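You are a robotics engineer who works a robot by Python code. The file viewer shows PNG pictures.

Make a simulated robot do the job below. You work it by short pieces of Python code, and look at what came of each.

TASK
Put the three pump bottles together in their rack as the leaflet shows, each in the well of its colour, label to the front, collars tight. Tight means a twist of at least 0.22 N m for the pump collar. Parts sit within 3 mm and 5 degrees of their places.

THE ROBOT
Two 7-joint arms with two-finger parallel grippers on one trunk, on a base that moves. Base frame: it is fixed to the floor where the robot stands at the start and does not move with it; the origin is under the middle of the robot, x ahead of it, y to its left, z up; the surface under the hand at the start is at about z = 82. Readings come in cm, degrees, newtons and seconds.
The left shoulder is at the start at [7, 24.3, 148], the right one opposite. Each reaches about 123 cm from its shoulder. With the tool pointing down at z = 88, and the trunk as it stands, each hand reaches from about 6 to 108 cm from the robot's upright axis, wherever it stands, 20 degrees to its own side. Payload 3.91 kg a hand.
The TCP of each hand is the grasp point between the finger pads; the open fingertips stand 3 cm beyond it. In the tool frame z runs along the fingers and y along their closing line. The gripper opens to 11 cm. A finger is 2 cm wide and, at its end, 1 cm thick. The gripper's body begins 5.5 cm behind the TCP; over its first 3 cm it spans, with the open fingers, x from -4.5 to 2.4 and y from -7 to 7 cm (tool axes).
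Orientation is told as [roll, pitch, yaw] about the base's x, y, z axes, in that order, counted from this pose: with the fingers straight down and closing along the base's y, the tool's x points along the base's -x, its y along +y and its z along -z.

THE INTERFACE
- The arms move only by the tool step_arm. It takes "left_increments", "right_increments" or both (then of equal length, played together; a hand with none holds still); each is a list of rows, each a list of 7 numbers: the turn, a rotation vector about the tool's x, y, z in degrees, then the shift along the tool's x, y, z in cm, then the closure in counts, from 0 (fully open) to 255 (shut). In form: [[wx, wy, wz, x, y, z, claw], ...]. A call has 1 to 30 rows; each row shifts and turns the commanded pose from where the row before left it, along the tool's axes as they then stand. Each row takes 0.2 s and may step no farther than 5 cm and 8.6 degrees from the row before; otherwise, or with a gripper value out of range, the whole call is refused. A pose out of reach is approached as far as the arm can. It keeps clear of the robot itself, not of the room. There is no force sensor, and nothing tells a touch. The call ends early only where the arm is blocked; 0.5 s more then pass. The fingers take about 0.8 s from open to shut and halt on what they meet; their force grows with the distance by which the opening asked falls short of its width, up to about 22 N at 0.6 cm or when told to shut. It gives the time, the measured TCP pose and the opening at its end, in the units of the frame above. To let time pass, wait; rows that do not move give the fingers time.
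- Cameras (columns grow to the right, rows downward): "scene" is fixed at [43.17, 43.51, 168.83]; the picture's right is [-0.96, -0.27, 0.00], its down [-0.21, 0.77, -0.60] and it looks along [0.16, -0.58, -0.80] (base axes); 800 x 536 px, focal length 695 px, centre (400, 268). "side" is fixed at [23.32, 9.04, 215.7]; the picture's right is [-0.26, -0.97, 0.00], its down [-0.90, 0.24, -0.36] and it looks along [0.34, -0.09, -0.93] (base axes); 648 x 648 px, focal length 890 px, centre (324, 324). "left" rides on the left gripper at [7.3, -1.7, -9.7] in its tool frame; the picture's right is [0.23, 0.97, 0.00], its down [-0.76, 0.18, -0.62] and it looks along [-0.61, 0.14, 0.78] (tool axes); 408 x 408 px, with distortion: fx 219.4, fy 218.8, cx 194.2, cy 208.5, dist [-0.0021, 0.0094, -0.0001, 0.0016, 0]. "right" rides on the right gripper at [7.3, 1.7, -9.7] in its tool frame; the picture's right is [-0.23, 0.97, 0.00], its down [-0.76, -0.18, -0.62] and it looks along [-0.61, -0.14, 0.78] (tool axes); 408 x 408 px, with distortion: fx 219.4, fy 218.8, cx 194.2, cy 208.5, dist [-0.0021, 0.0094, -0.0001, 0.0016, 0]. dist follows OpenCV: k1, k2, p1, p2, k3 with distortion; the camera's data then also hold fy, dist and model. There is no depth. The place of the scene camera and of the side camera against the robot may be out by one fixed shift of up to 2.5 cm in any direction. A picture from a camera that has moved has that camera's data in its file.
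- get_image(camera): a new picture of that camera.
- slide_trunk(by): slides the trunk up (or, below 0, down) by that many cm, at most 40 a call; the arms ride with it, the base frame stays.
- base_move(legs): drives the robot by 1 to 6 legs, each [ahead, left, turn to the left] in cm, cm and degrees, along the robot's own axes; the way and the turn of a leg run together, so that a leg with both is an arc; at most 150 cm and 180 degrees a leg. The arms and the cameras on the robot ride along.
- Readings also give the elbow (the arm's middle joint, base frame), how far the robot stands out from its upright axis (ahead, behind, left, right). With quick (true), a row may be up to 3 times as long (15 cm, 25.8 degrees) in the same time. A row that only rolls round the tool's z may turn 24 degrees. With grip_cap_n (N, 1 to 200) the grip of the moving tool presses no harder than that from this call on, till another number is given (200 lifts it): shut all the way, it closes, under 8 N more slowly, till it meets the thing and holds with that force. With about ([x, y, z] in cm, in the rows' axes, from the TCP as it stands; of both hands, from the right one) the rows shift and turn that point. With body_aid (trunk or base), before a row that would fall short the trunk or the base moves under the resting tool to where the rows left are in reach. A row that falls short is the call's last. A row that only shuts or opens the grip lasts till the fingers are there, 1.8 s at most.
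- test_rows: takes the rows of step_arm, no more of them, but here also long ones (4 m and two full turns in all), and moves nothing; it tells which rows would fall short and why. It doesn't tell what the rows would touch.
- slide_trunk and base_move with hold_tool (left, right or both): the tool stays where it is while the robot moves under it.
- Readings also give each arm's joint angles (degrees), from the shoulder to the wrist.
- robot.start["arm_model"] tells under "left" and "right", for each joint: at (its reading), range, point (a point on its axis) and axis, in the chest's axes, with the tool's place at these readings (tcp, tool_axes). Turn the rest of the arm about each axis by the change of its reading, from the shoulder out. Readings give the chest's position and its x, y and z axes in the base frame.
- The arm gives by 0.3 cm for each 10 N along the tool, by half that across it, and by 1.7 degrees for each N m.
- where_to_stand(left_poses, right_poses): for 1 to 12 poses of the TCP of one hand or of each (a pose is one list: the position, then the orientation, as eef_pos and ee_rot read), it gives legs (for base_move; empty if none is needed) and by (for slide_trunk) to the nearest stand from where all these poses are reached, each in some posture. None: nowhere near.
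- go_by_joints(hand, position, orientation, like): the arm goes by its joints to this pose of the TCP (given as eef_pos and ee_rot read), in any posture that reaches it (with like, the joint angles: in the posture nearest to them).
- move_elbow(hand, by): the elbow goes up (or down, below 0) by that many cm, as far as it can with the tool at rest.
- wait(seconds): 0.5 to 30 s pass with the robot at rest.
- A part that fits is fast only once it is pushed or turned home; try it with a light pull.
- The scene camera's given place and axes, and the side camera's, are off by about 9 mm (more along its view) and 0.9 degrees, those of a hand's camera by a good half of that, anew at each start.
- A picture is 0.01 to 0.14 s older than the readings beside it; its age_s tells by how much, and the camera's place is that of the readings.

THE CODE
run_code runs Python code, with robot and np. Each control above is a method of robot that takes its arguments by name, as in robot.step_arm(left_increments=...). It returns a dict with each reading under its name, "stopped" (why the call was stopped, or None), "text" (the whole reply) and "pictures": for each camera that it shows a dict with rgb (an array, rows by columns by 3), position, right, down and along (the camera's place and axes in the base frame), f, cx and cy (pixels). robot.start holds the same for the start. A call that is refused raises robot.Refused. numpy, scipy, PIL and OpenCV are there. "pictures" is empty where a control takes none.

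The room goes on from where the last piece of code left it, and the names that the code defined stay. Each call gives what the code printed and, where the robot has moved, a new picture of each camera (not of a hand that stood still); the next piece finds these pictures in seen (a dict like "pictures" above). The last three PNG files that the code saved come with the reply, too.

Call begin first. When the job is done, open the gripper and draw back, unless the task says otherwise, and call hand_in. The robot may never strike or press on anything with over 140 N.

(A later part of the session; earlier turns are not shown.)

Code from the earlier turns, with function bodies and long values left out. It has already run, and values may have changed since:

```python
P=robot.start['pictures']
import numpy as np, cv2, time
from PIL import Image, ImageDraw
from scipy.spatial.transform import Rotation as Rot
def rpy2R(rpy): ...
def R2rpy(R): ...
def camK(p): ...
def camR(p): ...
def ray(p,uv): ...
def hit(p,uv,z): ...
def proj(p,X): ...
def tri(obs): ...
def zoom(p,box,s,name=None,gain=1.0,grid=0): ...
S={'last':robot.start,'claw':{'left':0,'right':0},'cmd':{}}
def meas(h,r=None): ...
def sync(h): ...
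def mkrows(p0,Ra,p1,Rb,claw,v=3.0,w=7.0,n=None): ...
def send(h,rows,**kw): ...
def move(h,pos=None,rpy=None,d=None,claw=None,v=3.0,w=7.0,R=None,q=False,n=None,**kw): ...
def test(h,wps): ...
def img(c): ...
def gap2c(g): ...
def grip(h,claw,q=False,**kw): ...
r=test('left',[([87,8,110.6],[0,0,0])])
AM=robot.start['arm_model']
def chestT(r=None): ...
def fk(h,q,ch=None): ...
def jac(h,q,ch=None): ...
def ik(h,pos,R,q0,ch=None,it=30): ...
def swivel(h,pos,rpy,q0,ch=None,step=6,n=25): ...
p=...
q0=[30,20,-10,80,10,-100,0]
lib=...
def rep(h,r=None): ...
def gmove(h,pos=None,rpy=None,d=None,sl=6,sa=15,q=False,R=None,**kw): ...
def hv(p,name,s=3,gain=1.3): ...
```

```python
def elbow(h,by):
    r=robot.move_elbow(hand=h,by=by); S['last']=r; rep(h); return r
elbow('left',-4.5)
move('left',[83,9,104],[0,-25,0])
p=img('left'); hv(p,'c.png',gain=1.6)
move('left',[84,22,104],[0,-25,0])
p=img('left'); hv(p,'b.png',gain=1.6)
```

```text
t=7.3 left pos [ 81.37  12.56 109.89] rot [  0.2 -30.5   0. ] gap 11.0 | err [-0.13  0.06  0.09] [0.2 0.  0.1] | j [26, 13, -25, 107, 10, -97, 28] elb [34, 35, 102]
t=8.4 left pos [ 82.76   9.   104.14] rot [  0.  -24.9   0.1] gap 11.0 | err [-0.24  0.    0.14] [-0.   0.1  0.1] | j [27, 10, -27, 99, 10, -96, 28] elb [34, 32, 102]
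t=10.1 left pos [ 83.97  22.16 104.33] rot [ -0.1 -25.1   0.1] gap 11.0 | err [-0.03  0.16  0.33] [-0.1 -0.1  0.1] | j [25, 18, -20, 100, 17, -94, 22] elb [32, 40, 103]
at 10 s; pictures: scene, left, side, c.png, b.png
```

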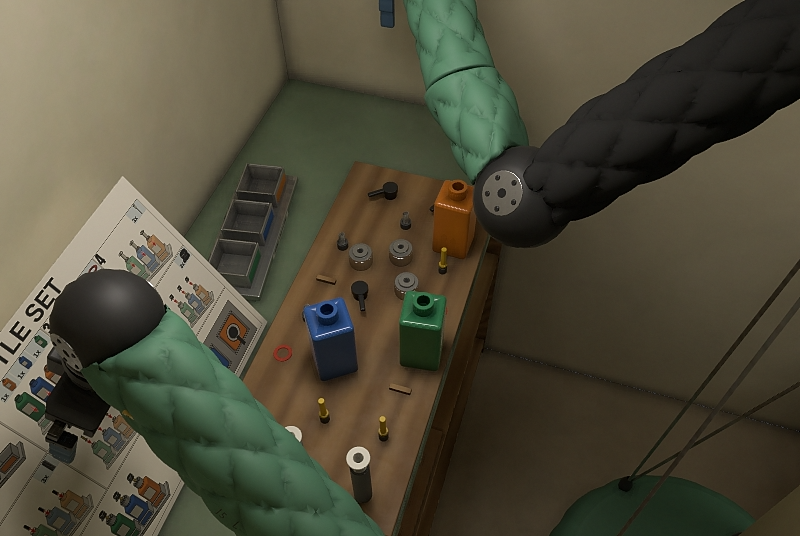

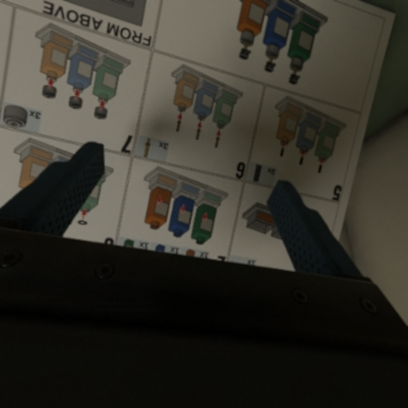

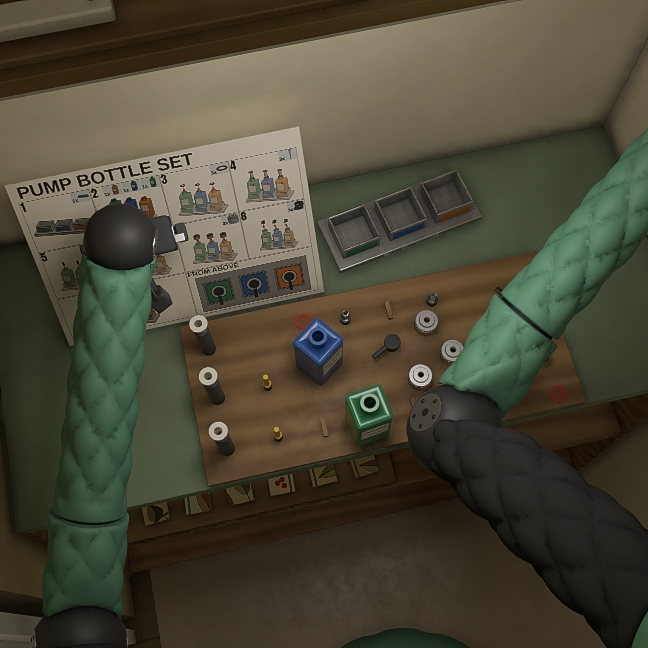

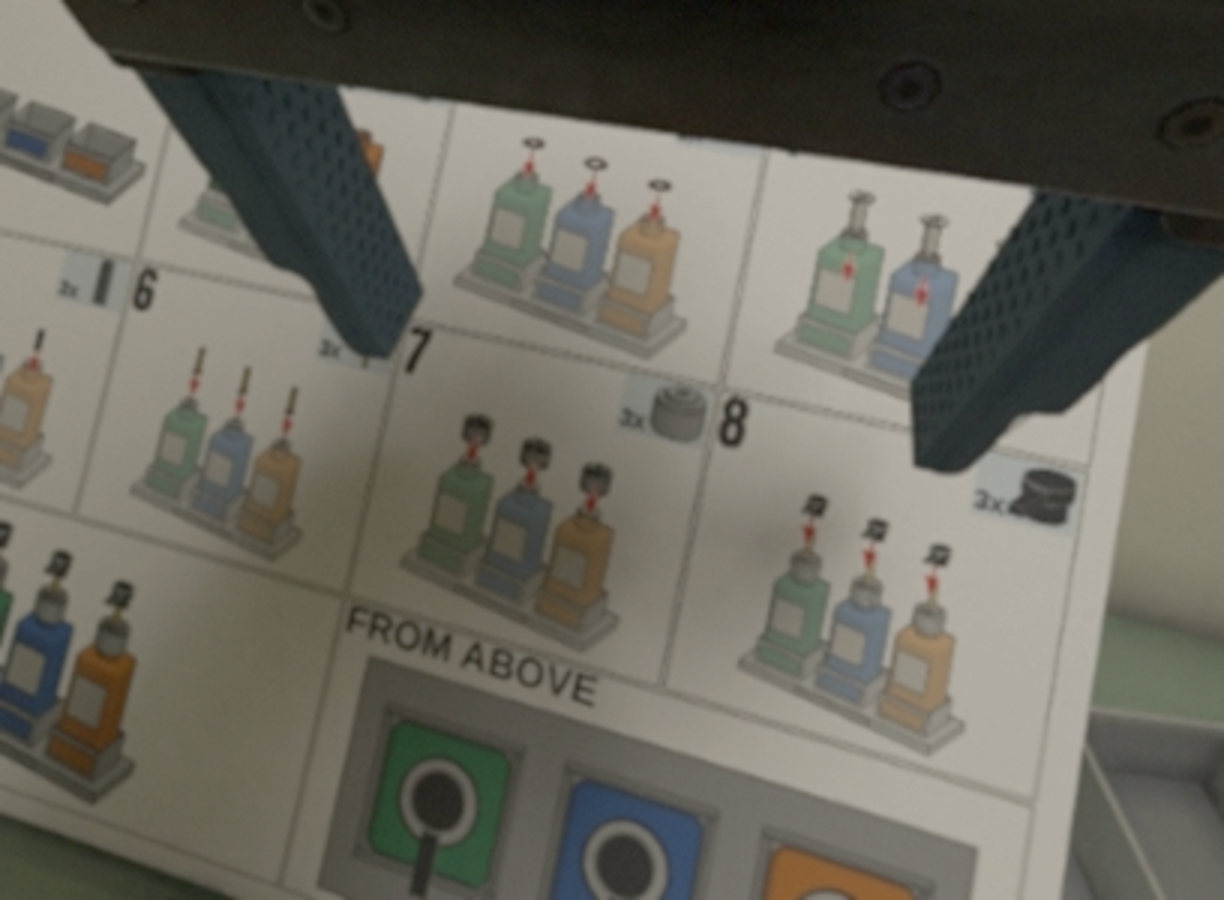

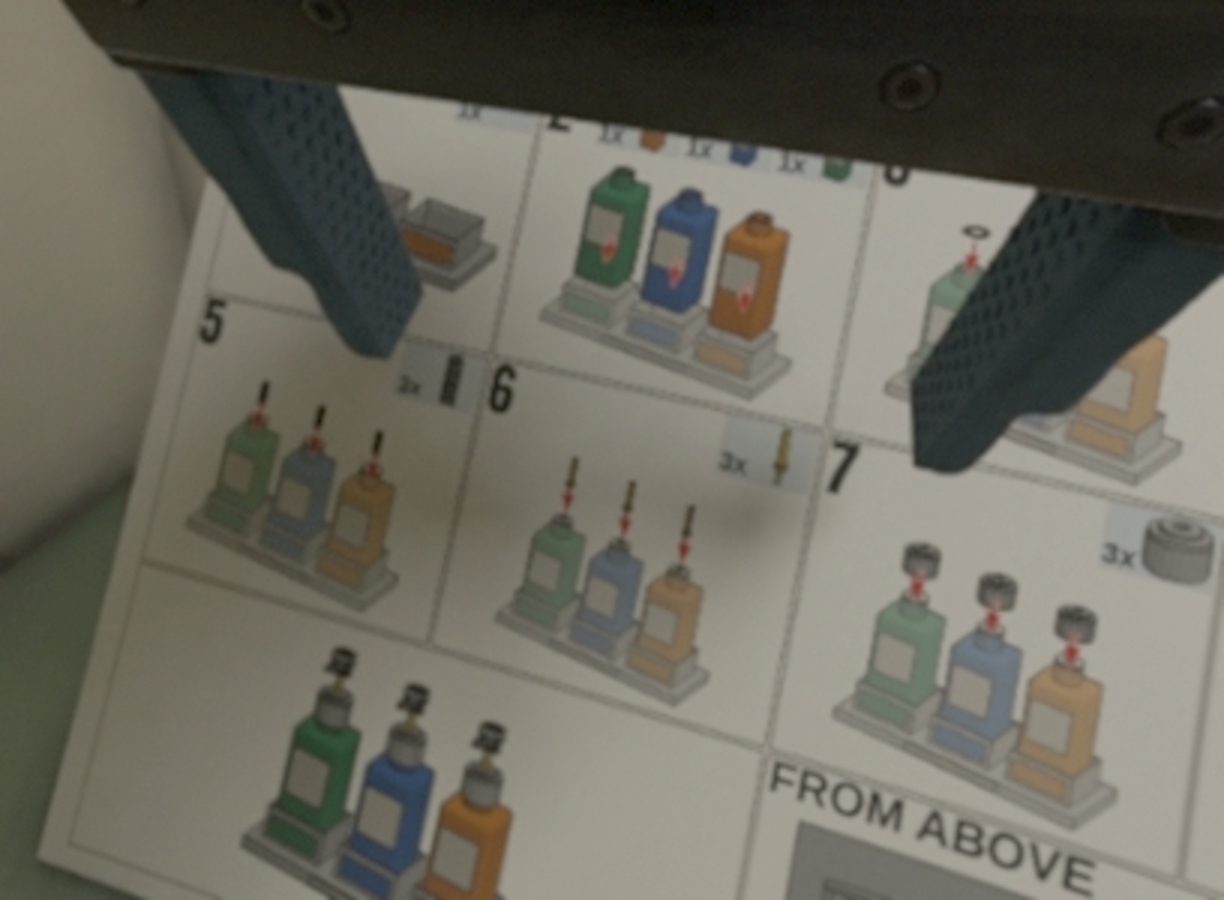

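```python
import pickle
DB={}
def snap(c,name=None,save=None,gain=1.4):
    r=robot.get_image(camera=c); p=r['pictures'][c]
    if c in('left','right'):
        Rm=MOUNT[c][1]; Rt=camR(p).T@Rm.T
        p['tool']=(np.array(p['position'])-Rt@MOUNT[c][0],Rt)
        if c+'_eef_pos' in r: p['tool']=meas(c,r); p['gap']=r[c+'_finger_gap']
    p['cam']=c
    if name: DB[name]=p
    if save: hv(p,save,gain=gain)
    return p
MOUNT={}
for c in('left','right'):
    p=P[c]; tp,tR=meas(c,robot.start); MOUNT[c]=(tR.T@(p['position']-tp),tR.T@camR(p).T); print(MOUNT[c])
r=robot.get_image(camera='left'); print(r.keys()); print(r['text'])
move('left',[78,20,106],[0,-20,0])
elbow('left',-3)
```

```text
(array([ 7.38, -1.86, -9.81]), array([[ 0.23, -0.76, -0.61],
       [ 0.97,  0.18,  0.14],
       [-0.  , -0.62,  0.78]]))
(array([ 7.25,  1.77, -9.94]), array([[-0.23, -0.76, -0.61],
       [ 0.97, -0.18, -0.14],
       [-0.  , -0.62,  0.78]]))
dict_keys(['stopped', 'text', 'taken', 'pictures'])
taken
t=11.3 left pos [ 77.94  20.14 106.35] rot [ -0.1 -20.1   0.2] gap 11.0 | err [-0.06  0.14  0.35] [-0.1 -0.1  0.2] | j [23, 18, -20, 108, 18, -103, 24] elb [31, 40, 101]
t=12.6 left pos [ 77.84  20.1  106.16] rot [ -0.1 -20.    0.2] gap 11.0 | err [-0.16  0.1   0.16] [-0.1 -0.   0.2] | j [20, 8, -11, 108, 8, -105, 13] elb [29, 31, 99]
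at 13 s; pictures: scene, left, side
```

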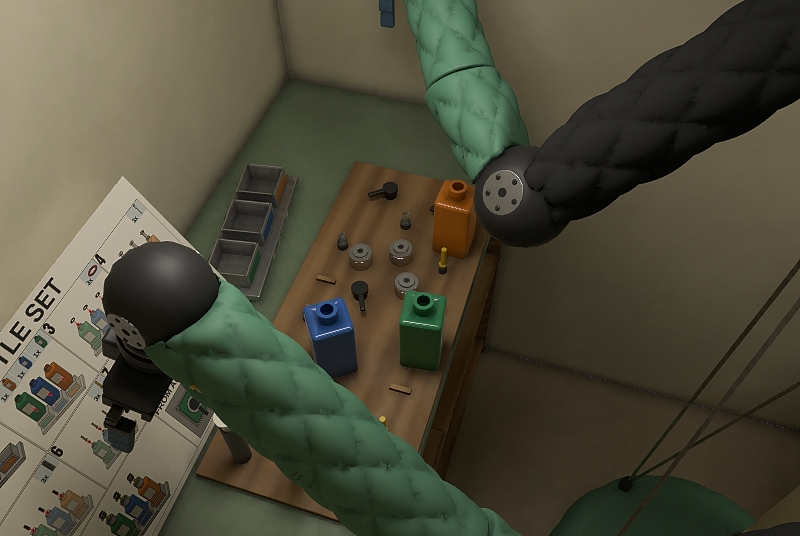

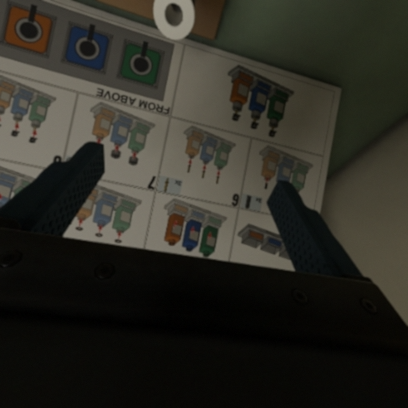

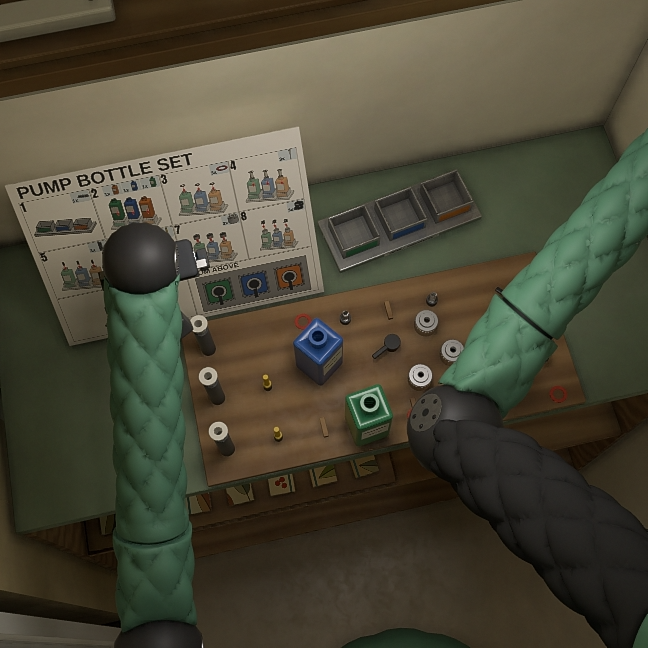

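```python
sync('right')
move('right',[73,-45,111],[0,-8,0],w=8.5)
gmove('right',[76,-36,110],[0,-25,0])
p=snap('right','r0','a.png')
p=snap('scene'); 
for q,e,m in swivel('right',*[S['last']['right_eef_pos'],[0,-25,0]],S['last']['right_joint angles'],step=12,n=9):
    if m>-2: print('   ',np.round(q).astype(int),e,round(m))
```

```text
t=13.5 right pos [ 71.24 -49.45 111.18] rot [-0.2 -0.1  0. ] gap 11.0 | err [-1.76 -4.45  0.18] [-0.2  7.9 -0. ] | j [43, -17, 49, 104, -46, -116, -59] elb [44, -11, 111]
t=14.1 right pos [ 71.25 -49.46 111.16] rot [-0.2 -0.1  0. ] gap 11.0 | err [ -4.75 -13.46   1.16] [-0.2 24.9 -0. ] | j [43, -17, 49, 104, -46, -116, -59] elb [44, -11, 111]
    [  14   18   16  111   20 -105   -8] [ 23.2  -41.59  99.37] 10
    [  17   12   20  111   14 -107  -14] [ 25.22 -36.39  98.53] 8
    [  19    6   24  111    8 -108  -21] [ 27.45 -31.33  98.43] 7
    [  22    0   29  111    2 -109  -28] [ 29.83 -26.46  99.02] 6
    [  25   -5   34  111   -4 -109  -35] [ 32.33 -21.85 100.29] 6
    [  28  -10   39  111  -10 -108  -42] [ 34.91 -17.55 102.18] 7
    [  32  -14   44  111  -16 -106  -48] [ 37.52 -13.64 104.67] 9
    [  37  -18   50  111  -21 -104  -55] [ 40.13 -10.17 107.68] 5
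    [  42  -22   56  111  -27 -102  -60] [ 42.67  -7.19 111.16] 1
    [ 47 -25  62 111 -31 -99 -66] [ 45.1   -4.75 115.01] -2
at 14 s; pictures: scene, side, a.png
```

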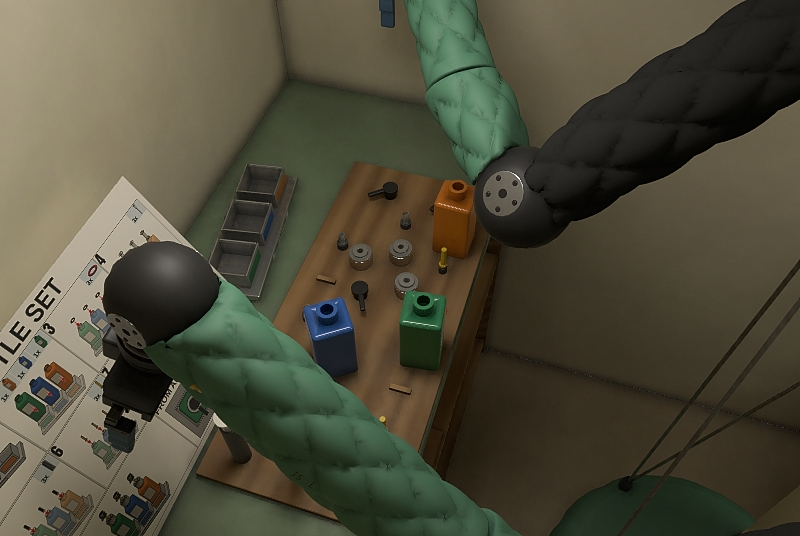

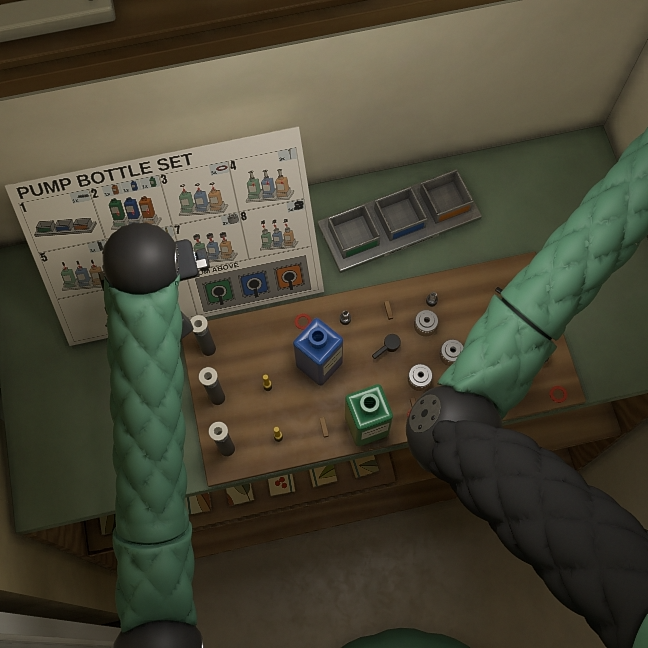

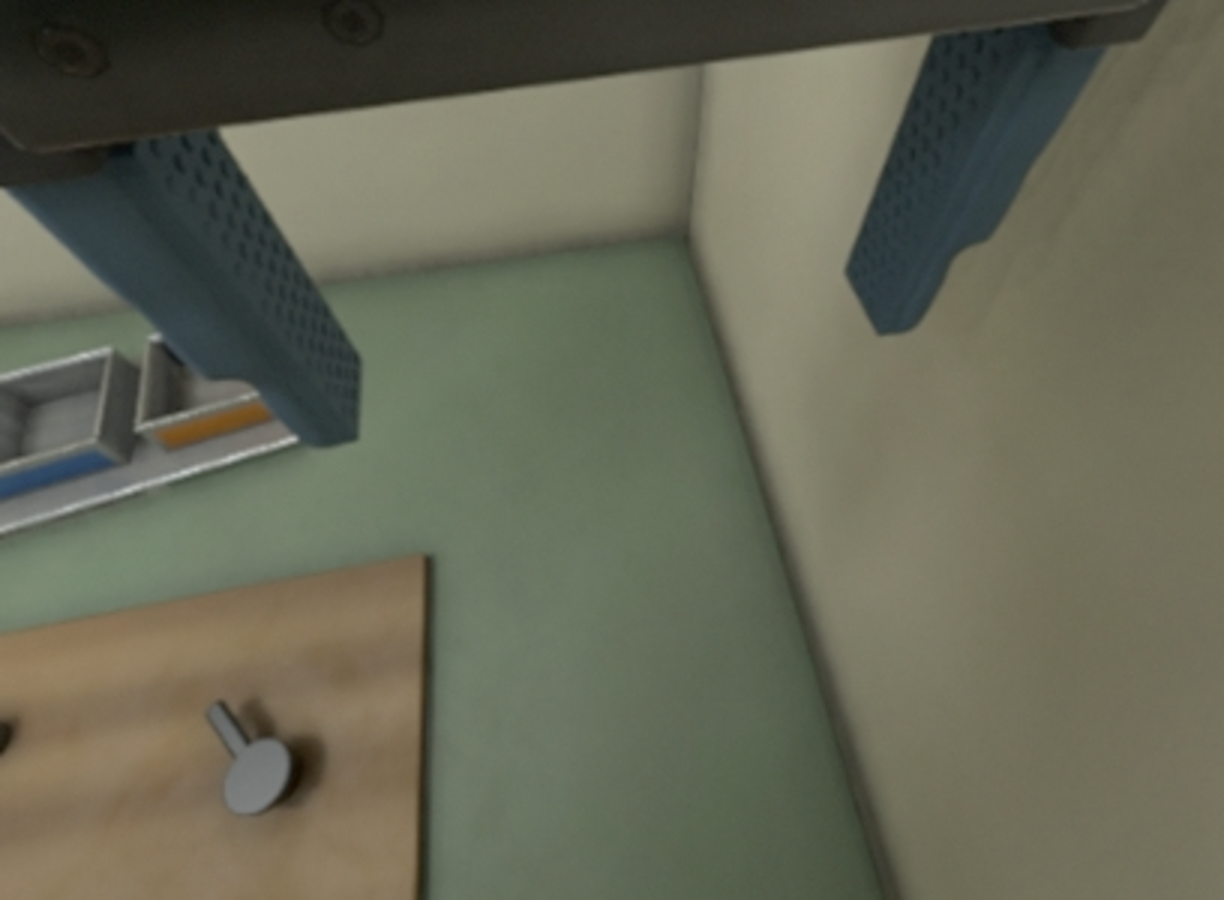

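```python
print(S['last']['text']); print(S['last'].keys())
sync('right')
test('right',[([73,-45,111],[0,-8,0])])
test('right',[([71.3,-49.5,109],[0,0,0])])
test('right',[([73,-49.5,109],[0,-5,0])])
test('right',[([76,-36,110],[0,-25,0])])
```

```text
t: 14.1
left_eef_pos: [77.83, 20.07, 106.17]
left_ee_rot: [-0.1, -20.0, 0.2]
left_finger_gap: 11.0
left_joint angles: [20.2, 7.9, -11.3, 107.5, 7.9, -105.3, 13.5]
left_elbow: [29.01, 31.15, 98.69]
right_eef_pos: [71.25, -49.46, 111.16]
right_ee_rot: [-0.2, -0.1, 0.0]
right_finger_gap: 11.0
right_joint angles: [42.8, -16.8, 49.2, 103.8, -46.4, -115.9, -59.4]
right_elbow: [44.3, -11.25, 110.98]
right hand out of reach, approached as far as the arm can: row 1 (row 1: the arm would meet the robot's body; short by 2.4 cm and 4.0 degrees)
right joints allow a turn about the tool's z of: [0.0, -110.0]
trunk travel left (down, up): [-92.5, 1.5]
robot x, y, heading: [-0.04, 0.05, 0.2]
stands out: [80.2, 27.0, 38.2, 56.5]
chest position: [1.32, 0.08, 147.98]
chest axes: [[1.0, 0.0013, -0.0089], [-0.0013, 1.0, -0.0001], [0.0089, 0.0001, 1.0]]
dict_keys(['stopped', 'text', 't', 'left_eef_pos', 'left_ee_rot', 'left_finger_gap', 'left_joint angles', 'left_elbow', 'right_eef_pos', 'right_ee_rot', 'right_finger_gap', 'right_joint angles', 'right_elbow', 'right hand out of reach, approached as far as the arm can', "right joints allow a turn about the tool's z of", 'trunk travel left (down, up)', 'robot x, y, heading', 'stands out', 'chest position', 'chest axes', 'pictures'])
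right hand would fall short: row 1 (row 1: the arm would meet the robot's body; short by 4.8 cm and 8.0 degrees; another posture of the arm reaches the last pose; with body_aid the robot looks for a place from which the rows are in reach)
every row is in reach
every row is in reach
right hand would fall short: row 1 (row 1: the arm would meet the robot's body; short by 14.3 cm and 25.0 degrees; another posture of the arm reaches the last pose; with body_aid the robot looks for a place from which the rows are in reach)
at 14 s; pictures: scene, side
```

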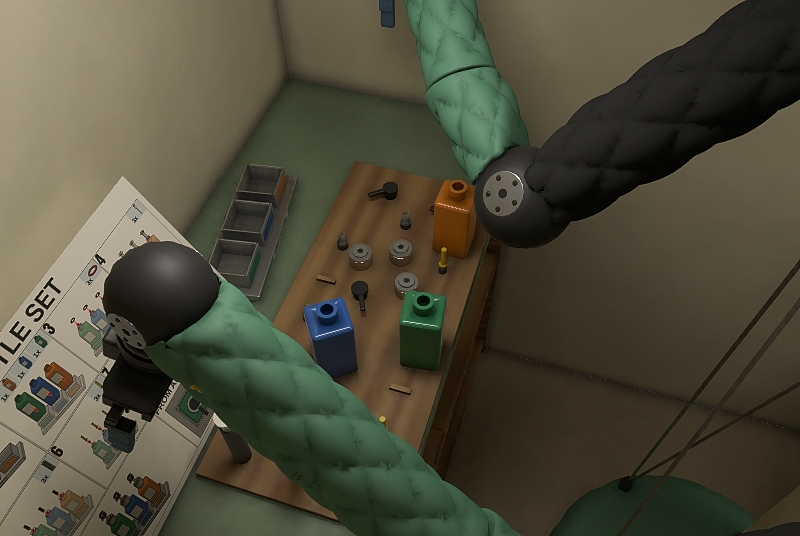

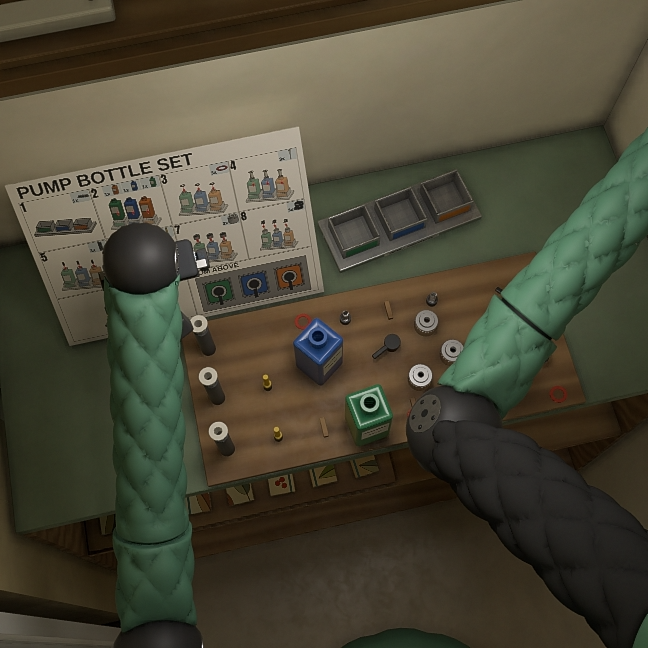

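```python
lib = r'''
def send(h,rows,**kw):
    for i in range(0,len(rows),30):
        r=robot.step_arm(**{h+'_increments':rows[i:i+30]},**kw); S['last']=r
        sh=[k for k in r if 'out of reach' in k or 'short' in k]
        if sh and not r['stopped']: r['stopped']=sh[0]+': '+str(r[sh[0]])
        if r['stopped']: print('STOP',r['stopped']); sync(h); return r
    return r
def elbow(h,by):
    r=robot.move_elbow(hand=h,by=by); S['last']=r; rep(h); return r
'''
open('lib5.py','w').write(lib); exec(lib)
move('right',[75,-49.5,108],[0,-8,0],w=8.5)
move('right',[79,-49.5,105],[0,-20,0])
elbow('right',-5)
for q,e,m in swivel('right',*[S['last']['right_eef_pos'],[0,-20,0]],S['last']['right_joint angles'],step=12,n=9):
    if m>-2: print('   ',np.round(q).astype(int),e,round(m))
```

```text
t=15.0 right pos [ 75.13 -49.42 107.94] rot [ 0.  -7.9  0.2] gap 11.0 | err [ 0.13  0.08 -0.06] [-0.   0.1  0.2] | j [42, -16, 50, 101, -37, -109, -54] elb [44, -11, 110]
t=15.8 right pos [ 79.07 -49.42 105.02] rot [  0.1 -19.8   0.1] gap 11.0 | err [0.07 0.08 0.02] [0.1 0.2 0.1] | j [37, -15, 47, 99, -22, -99, -48] elb [41, -13, 107]
t=16.8 right pos [ 79.06 -49.64 104.96] rot [  0.  -19.9   0. ] gap 11.0 | err [ 0.06 -0.14 -0.04] [0.  0.1 0. ] | j [29, -5, 34, 99, -9, -103, -35] elb [36, -21, 102]
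    [ 21  40 -11  97  39 -88  13] [ 25.01 -58.58 110.03] 27
    [ 19  34  -5  97  34 -92   8] [ 25.37 -54.49 106.87] 23
    [ 19  28   1  97  28 -96   2] [ 26.08 -50.01 104.26] 19
    [ 20  22   6  97  22 -98  -3] [ 27.13 -45.28 102.27] 17
    [  21   17   12   97   16 -100   -9] [ 28.48 -40.45 100.97] 15
    [  22   11   17   97   10 -102  -16] [ 30.09 -35.61 100.35] 13
    [  24    5   22   97    3 -102  -22] [ 31.93 -30.87 100.41] 13
    [  27    0   28   97   -3 -102  -28] [ 33.95 -26.31 101.13] 13
    [  29   -5   33   97   -9 -102  -35] [ 36.11 -22.   102.48] 13
    [  33   -9   39   97  -16 -101  -41] [ 38.38 -18.03 104.43] 14
    [ 37 -13  46  97 -21 -99 -46] [ 40.71 -14.45 106.93] 10
    [ 41 -17  52  97 -27 -96 -52] [ 43.04 -11.33 109.91] 6
    [ 46 -20  59  97 -32 -93 -57] [ 45.33  -8.73 113.3 ] 3
    [ 51 -23  66  97 -37 -90 -62] [ 47.55  -6.67 117.02] 0
    [ 56 -24  74  97 -42 -86 -66] [ 49.64  -5.18 121.  ] -1
at 17 s; pictures: scene, right, side
```

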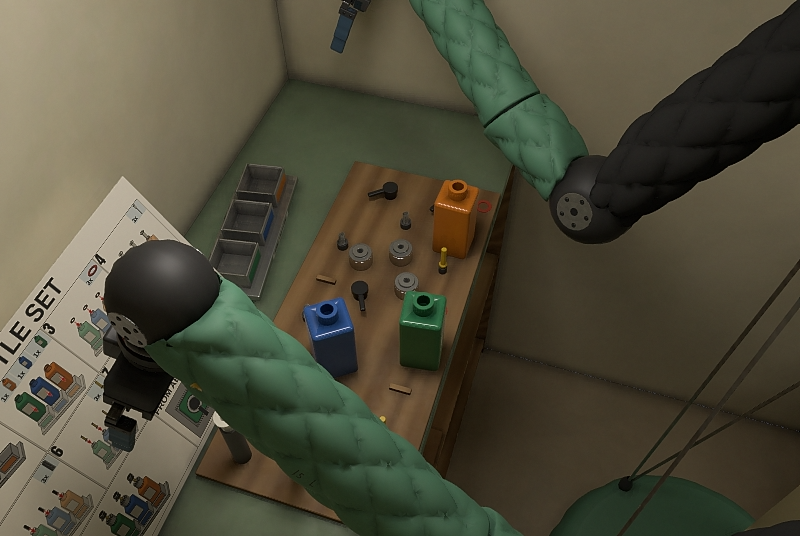

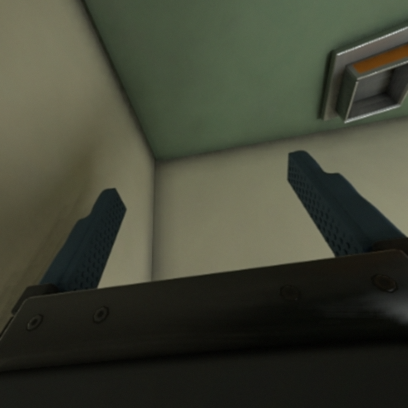

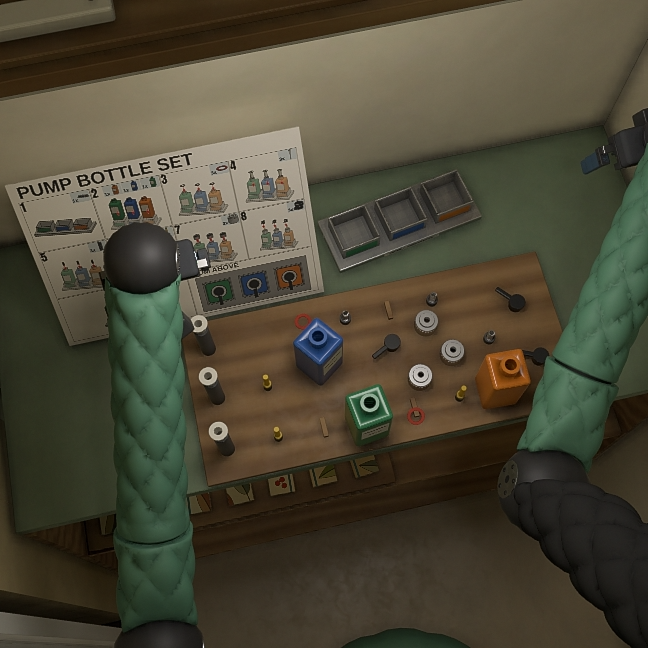

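```python
def avg(c,n=4,name=None):
    ps=[snap(c) for _ in range(n)]; p=dict(ps[0]); p['rgb']=np.mean([q['rgb'] for q in ps],0).round().astype(np.uint8)
    if name: DB[name]=p
    return p
sd0=avg('side',4,'side0'); sc0=avg('scene',4,'scene0')
zoom(sd0,(280,240,600,470),4,'a.png',gain=1.3,grid=20)
elbow('right',-3)
gmove('right',[79,-25,105],[0,-20,0])
```

```text
t=17.9 right pos [ 79.12 -49.51 104.99] rot [  0.2 -20.1   0.1] gap 11.0 | err [ 0.12 -0.01 -0.01] [ 0.2 -0.1  0.2] | j [25, 1, 27, 99, -1, -104, -27] elb [33, -27, 101]
t=22.4 right pos [ 79.04 -25.04 105.03] rot [  0.1 -20.1   0.1] gap 11.0 | err [ 0.04 -0.04  0.03] [ 0.1 -0.1  0.1] | j [20, -9, 9, 105, -9, -103, -11] elb [29, -16, 99]
at 22 s; pictures: scene, right, side, a.png
```

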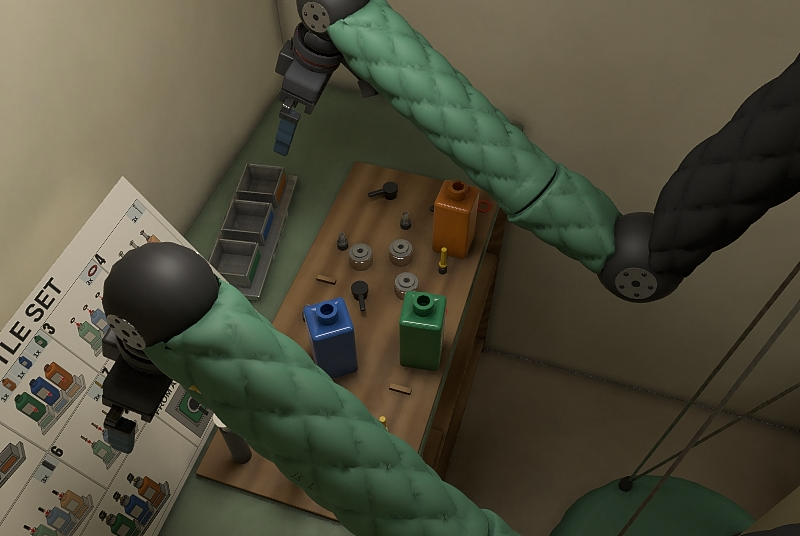

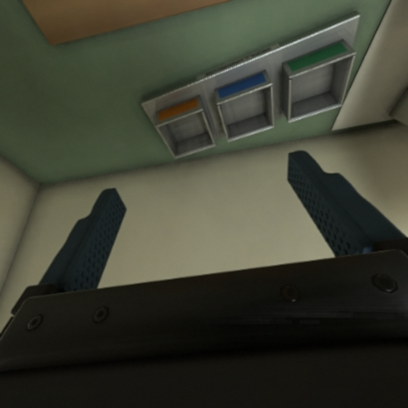

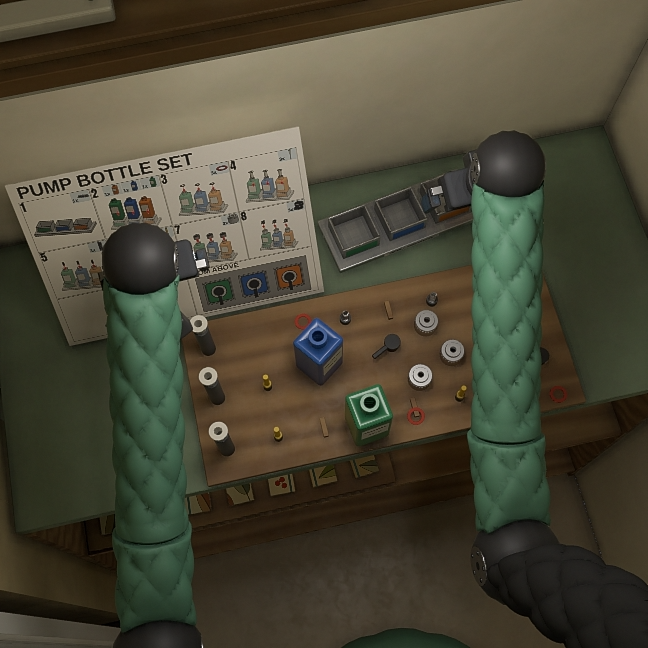

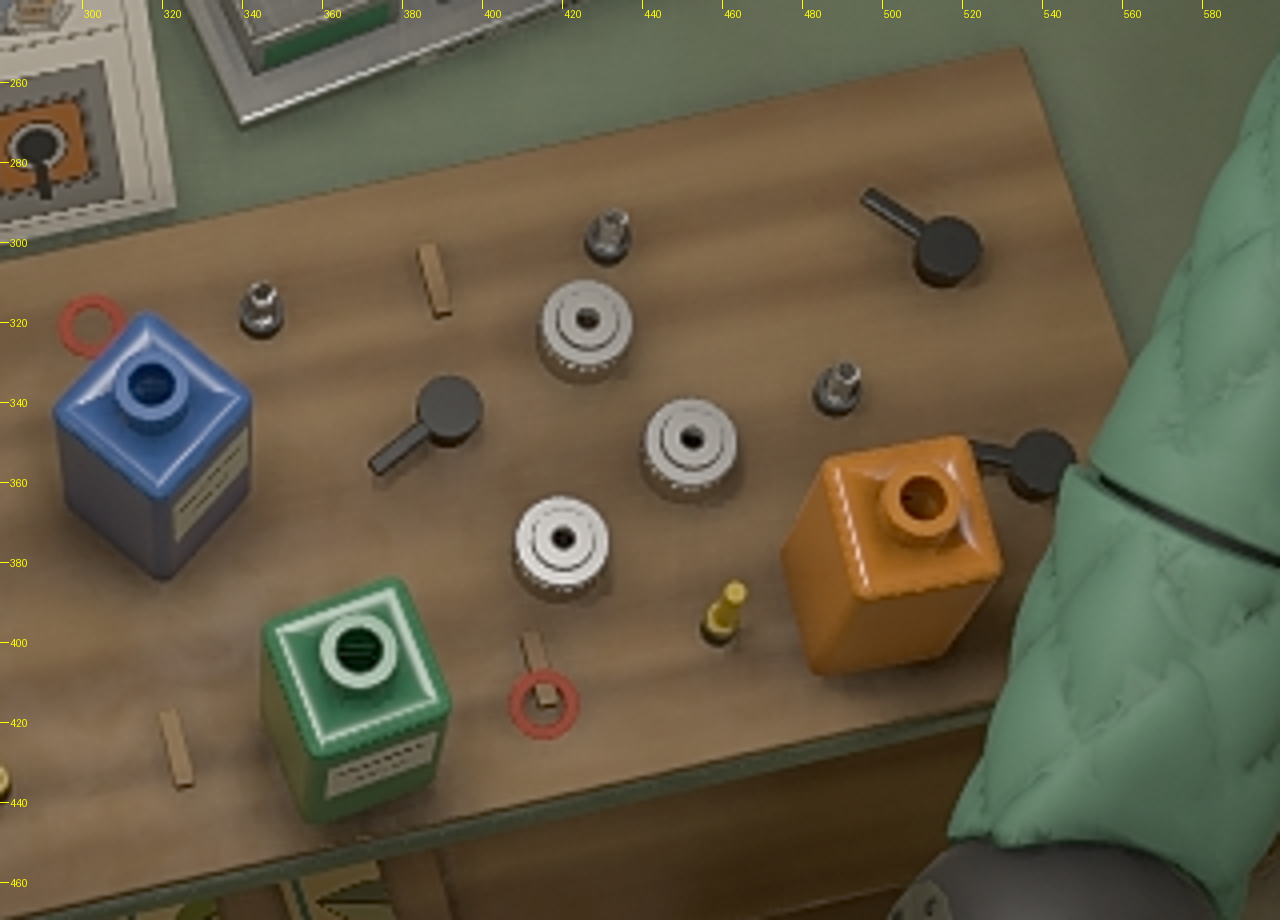

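```python
L=swivel('right',[79,-25,106],[0,-20,0],S['last']['right_joint angles'],step=8,n=12)
for q,e,m in L:
    if m>0: print('   ',np.round(q).astype(int),e,round(m))
q=min(L,key=lambda t:abs(t[1][1]+35))[0]
r=robot.go_by_joints(hand='right',position=[79,-25,106],orientation=[0,-20,0],like=[float(x) for x in q]); S['last']=r; print(r['text']); sync('right')
```

```text
[ 30  33 -32 104  33 -94  35] [ 32.75 -51.74 109.41] 21
    [ 28  30 -28 104  30 -96  31] [ 31.98 -49.23 107.24] 19
    [ 26  26 -24 104  26 -98  27] [ 31.29 -46.47 105.26] 17
    [ 24  22 -20 104  23 -99  23] [ 30.69 -43.5  103.5 ] 16
    [  23   19  -16  104   19 -101   19] [ 30.18 -40.36 102.  ] 14
    [  22   15  -12  104   15 -102   15] [ 29.77 -37.08 100.76] 13
    [  21   11   -8  104   11 -103   11] [ 29.47 -33.69  99.81] 12
    [  21    7   -5  104    7 -104    7] [ 29.28 -30.23  99.16] 11
    [  20    3   -1  104    3 -104    2] [ 29.2  -26.72  98.81] 11
    [  20   -1    2  104   -1 -104   -2] [ 29.23 -23.2   98.76] 11
    [  21   -5    5  104   -5 -104   -7] [ 29.38 -19.69  99.01] 11
    [  21   -9    9  104   -9 -104  -11] [ 29.63 -16.22  99.56] 11
    [  22  -13   12  104  -13 -103  -15] [ 29.99 -12.82 100.41] 10
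    [  23  -17   16  104  -17 -102  -19] [ 30.46  -9.52 101.54] 6
    [  24  -20   20  104  -21 -100  -24] [ 31.02  -6.35 102.95] 3
t: 25.6
left_eef_pos: [77.93, 20.42, 106.09]
left_ee_rot: [-0.2, -20.0, 0.3]
left_finger_gap: 11.0
left_joint angles: [20.3, 7.8, -11.4, 107.5, 7.7, -105.4, 13.5]
left_elbow: [29.01, 31.15, 98.69]
right_eef_pos: [79.03, -24.14, 106.13]
right_ee_rot: [0.2, -19.9, 0.1]
right_finger_gap: 11.0
right_joint angles: [27.1, 30.0, -27.6, 106.1, 30.2, -96.5, 32.0]
right_elbow: [31.54, -49.59, 107.04]
trunk travel left (down, up): [-92.5, 1.5]
robot x, y, heading: [-0.33, 0.26, -0.1]
stands out: [81.3, 27.0, 38.4, 58.9]
chest position: [1.28, 0.66, 147.83]
chest axes: [[1.0, 0.0024, -0.0093], [-0.0025, 1.0, -0.0039], [0.0093, 0.004, 0.9999]]
at 26 s; pictures: scene, right, left, side
```

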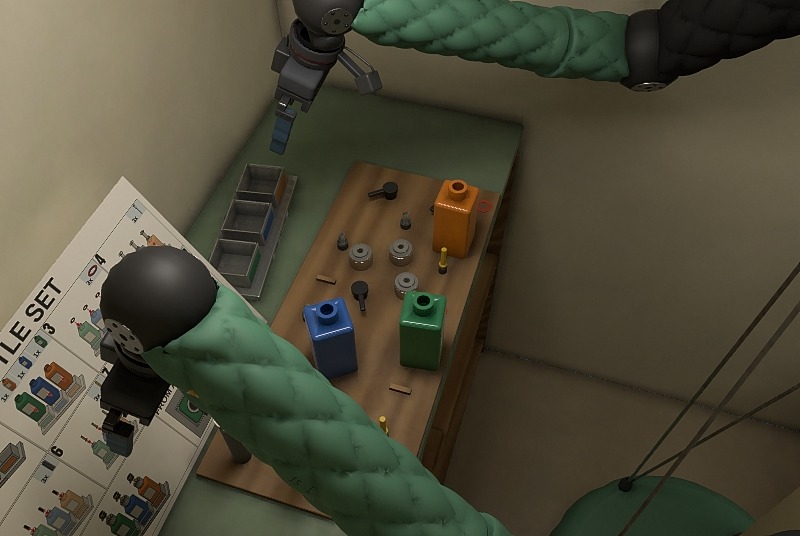

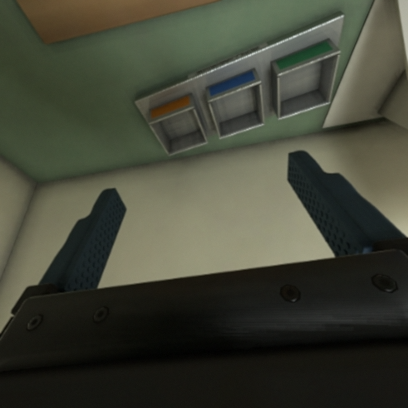

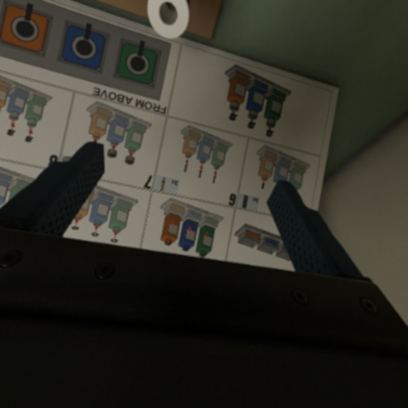

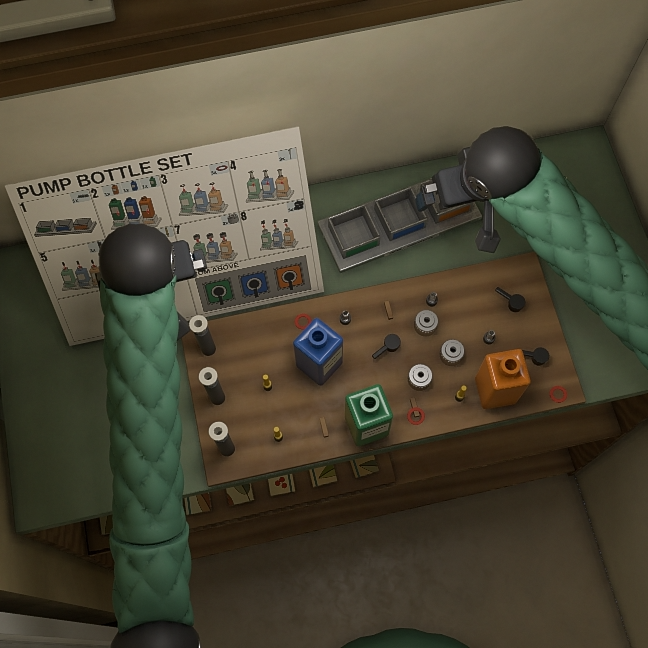

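```python
r=elbow('right',-6); print(r['text']); sync('right'); sync('left')
```

```text
t=26.9 right pos [ 78.94 -25.17 106.06] rot [  0.2 -20.   -0.1] gap 11.0 | err [-0.09 -1.03 -0.07] [ 0.  -0.1 -0.2] | j [22, 18, -15, 106, 19, -102, 19] elb [30, -40, 101]
t: 26.9
left_eef_pos: [77.92, 20.0, 106.15]
left_ee_rot: [0.0, -20.1, 0.2]
left_finger_gap: 11.0
left_joint angles: [20.2, 7.9, -11.3, 107.3, 7.9, -105.2, 13.4]
left_elbow: [29.01, 31.15, 98.69]
right_eef_pos: [78.94, -25.17, 106.06]
right_ee_rot: [0.2, -20.0, -0.1]
right_finger_gap: 11.0
right_joint angles: [22.0, 18.3, -14.9, 105.9, 18.6, -102.1, 19.3]
right_elbow: [29.9, -40.04, 101.48]
trunk travel left (down, up): [-92.5, 1.5]
robot x, y, heading: [-0.33, 0.21, -0.1]
stands out: [81.2, 27.0, 38.0, 48.8]
chest position: [1.18, -0.11, 148.03]
chest axes: [[1.0, 0.0012, -0.0079], [-0.0012, 1.0, 0.0013], [0.0079, -0.0013, 1.0]]
at 27 s; pictures: scene, right, left, side
```

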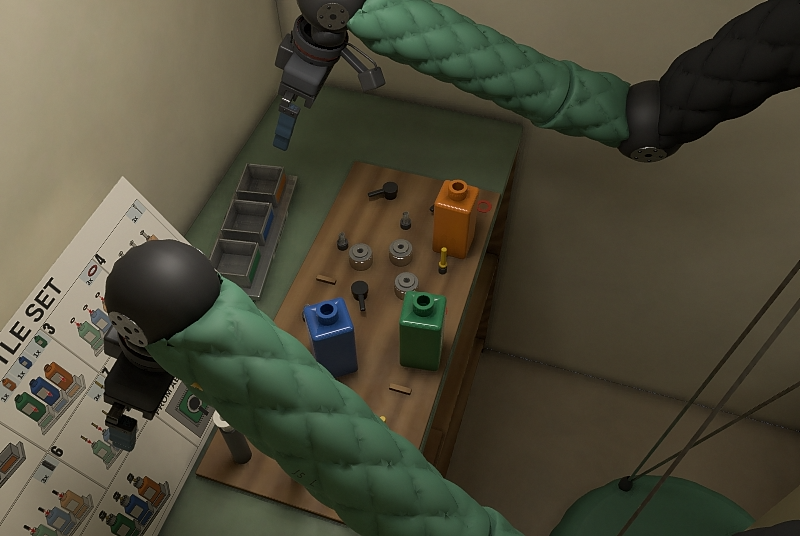

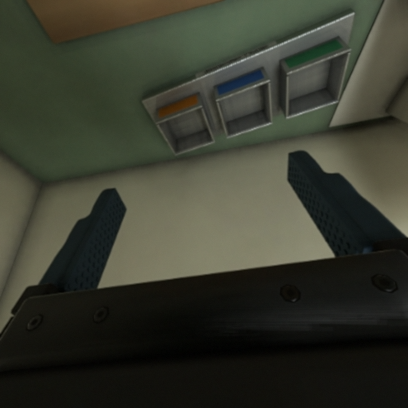

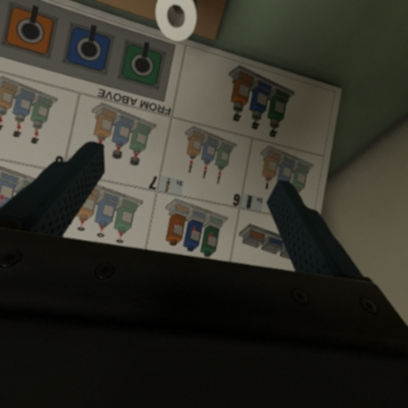

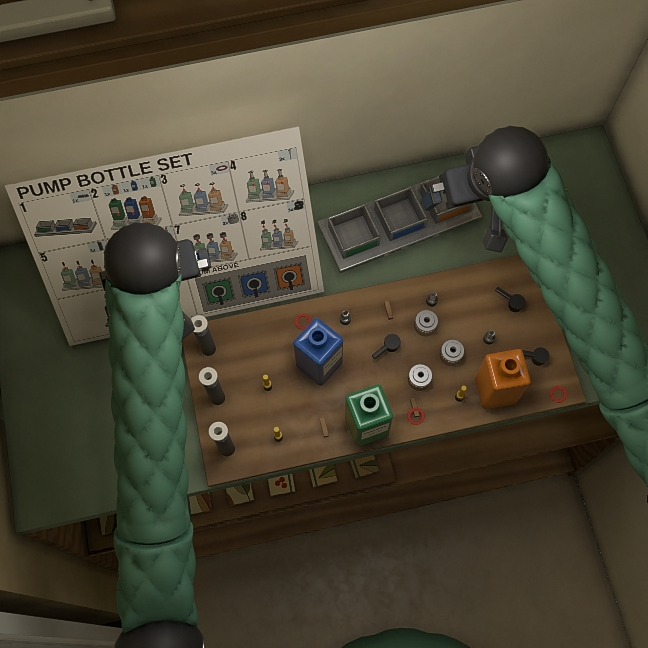

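```python
def need(h,pos,rpy,bx,by,mg=5):
    ch=(np.array([1.4+bx+1.1,by,148.-1.0]),chestT()[1])
    q0=[30,20,-10,80,10,-100,0] if h=='right' else [30,20,-10,80,10,-100,0]
    L=swivel(h,pos,rpy,q0,ch,step=8,n=14)
    sg=-1 if h=='right' else 1
    low=min(range(len(L)),key=lambda i:L[i][1][2])
    ok=[t for t in L if t[2]>=mg and sg*t[1][1]>=sg*L[low][1][1]-1e-6]
    if not ok: return None
    t=min(ok,key=lambda t:sg*t[1][1]); return int(round(t[1][1]))
poses=[((88,-29,103),0),((88,-29,112),0),((86,-14,112),0),((56,-30,95),0),((56,-30,103),0),((56,-30,103),-20),((54,-6,102),0),((65,-1,103),0),((56,15,110),0),((72,15,110),0),((53,-39,85),0),((53,-39,103),0),((62,-22,103),0),((70,-20,110),0)]
for b in [(0,0),(0,10),(-8,10),(-12,12)]:
    print(b,[need('right',p,[0,pt,0],*b) for p,pt in poses])
```

```text
(0, 0) [-43, -50, -43, -51, -62, -23, -50, -43, -32, -28, -24, -62, -57, -56]
(0, 10) [-34, -43, -40, -43, -52, -14, -47, -39, None, -28, -17, -54, -49, -50]
(-8, 10) [-21, -36, -33, -42, -50, -18, -43, -35, -30, -23, -17, -53, -47, -46]
(-12, 12) [-20, -22, -27, -37, -49, -17, -40, -32, -30, -20, -17, -48, -43, -44]
at 27 s; pictures: none, as the robot has not moved
```

```python
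move('left',[78,20,108],[0,-25,0])
move('right',[79,-25,108],[0,-25,0])
elbow('left',-1)
r=robot.base_move(legs=[[-10,0,0],[0,10,0]]); S['last']=r; print(r['text']); sync('left'); sync('right')
```

```text
t=27.6 left pos [ 77.84  20.03 108.25] rot [  0.2 -24.8  -0.4] gap 11.0 | err [-0.16  0.03  0.25] [ 0.2  0.2 -0.3] | j [20, 8, -11, 110, 7, -103, 13] elb [28, 31, 99]
t=28.4 right pos [ 79.02 -24.96 107.72] rot [ -0.4 -24.8  -0.1] gap 11.0 | err [ 0.02  0.04 -0.28] [-0.4  0.2 -0.3] | j [22, 19, -15, 108, 17, -99, 20] elb [29, -41, 101]
t=29.2 left pos [ 77.86  20.01 108.19] rot [  0.1 -24.9  -0.4] gap 11.0 | err [-0.14  0.01  0.19] [ 0.1  0.1 -0.4] | j [19, 3, -7, 110, 2, -103, 7] elb [28, 26, 98]
t: 32.6
left_eef_pos: [73.21, 20.0, 108.14]
left_ee_rot: [0.1, -24.9, -0.3]
left_finger_gap: 11.0
left_joint angles: [18.8, 2.8, -7.0, 109.9, 2.1, -103.0, 7.4]
left_elbow: [23.0, 26.84, 98.0]
right_eef_pos: [74.42, -25.0, 107.8]
right_ee_rot: [-0.4, -24.8, -0.1]
right_finger_gap: 11.0
right_joint angles: [21.6, 18.7, -14.9, 108.5, 16.9, -99.5, 19.7]
right_elbow: [24.88, -40.48, 101.49]
trunk travel left (down, up): [-92.5, 1.5]
robot x, y, heading: [-4.92, 0.42, 0.2]
stands out: [81.2, 27.0, 32.8, 49.2]
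chest position: [-3.51, -0.22, 147.97]
chest axes: [[1.0, 0.0014, -0.008], [-0.0014, 1.0, 0.0009], [0.008, -0.0009, 1.0]]
stopped in leg 1: the robot was blocked (the scanner: something stands in the base's way); the commanded pose is now the measured one
at 33 s; pictures: scene, right, left, side
```

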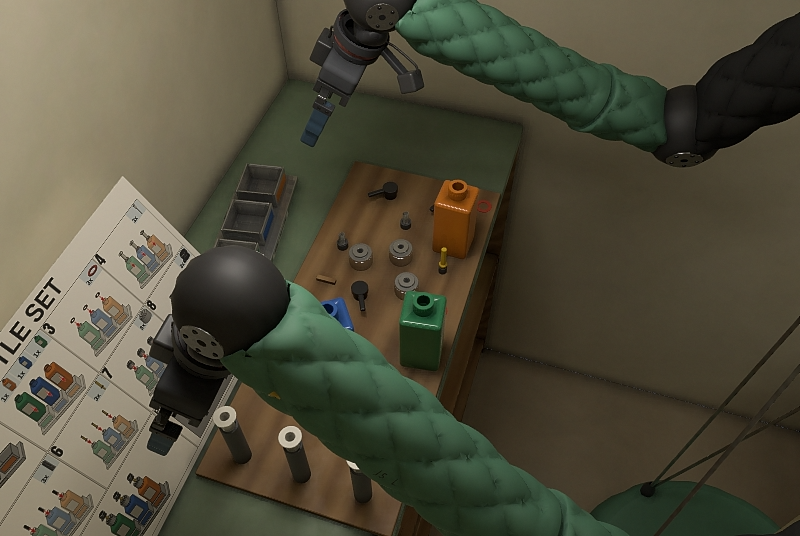

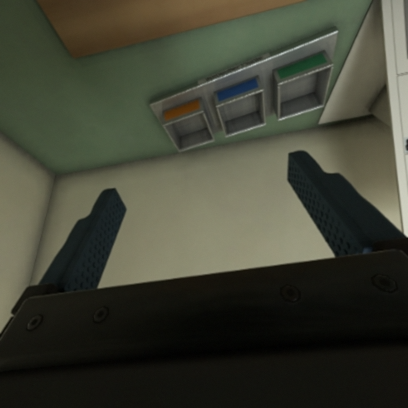

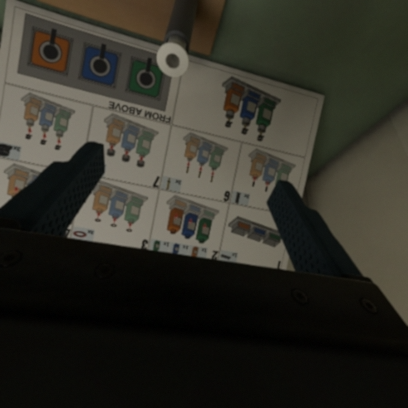

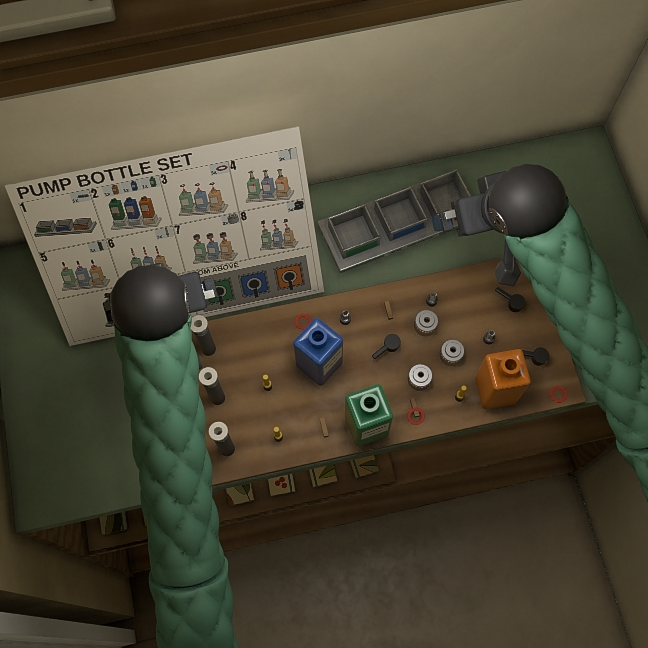

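```python
print(hit(sd0,(135,632),0),hit(sd0,(132,590),0))
r=robot.base_move(legs=[[1,11,0]]); S['last']=r; print(r['text']); sync('left'); sync('right')
```

```text
[40.71 49.21  0.  ] [50.   48.19  0.  ]
t: 34.4
left_eef_pos: [74.25, 31.09, 108.09]
left_ee_rot: [0.0, -24.9, -0.3]
left_finger_gap: 11.0
left_joint angles: [18.7, 2.8, -7.0, 110.0, 2.1, -103.0, 7.3]
left_elbow: [24.15, 37.26, 98.12]
right_eef_pos: [75.54, -13.93, 107.79]
right_ee_rot: [-0.5, -24.9, 0.0]
right_finger_gap: 11.0
right_joint angles: [21.6, 18.7, -14.9, 108.5, 16.9, -99.5, 19.7]
right_elbow: [25.62, -29.9, 101.5]
trunk travel left (down, up): [-92.5, 1.5]
robot x, y, heading: [-3.59, 11.15, -0.1]
stands out: [81.2, 27.0, 32.9, 49.1]
chest position: [-2.46, 11.06, 147.8]
chest axes: [[1.0, 0.0011, -0.0082], [-0.0011, 1.0, -0.0005], [0.0082, 0.0005, 1.0]]
at 34 s; pictures: scene, right, left, side
```

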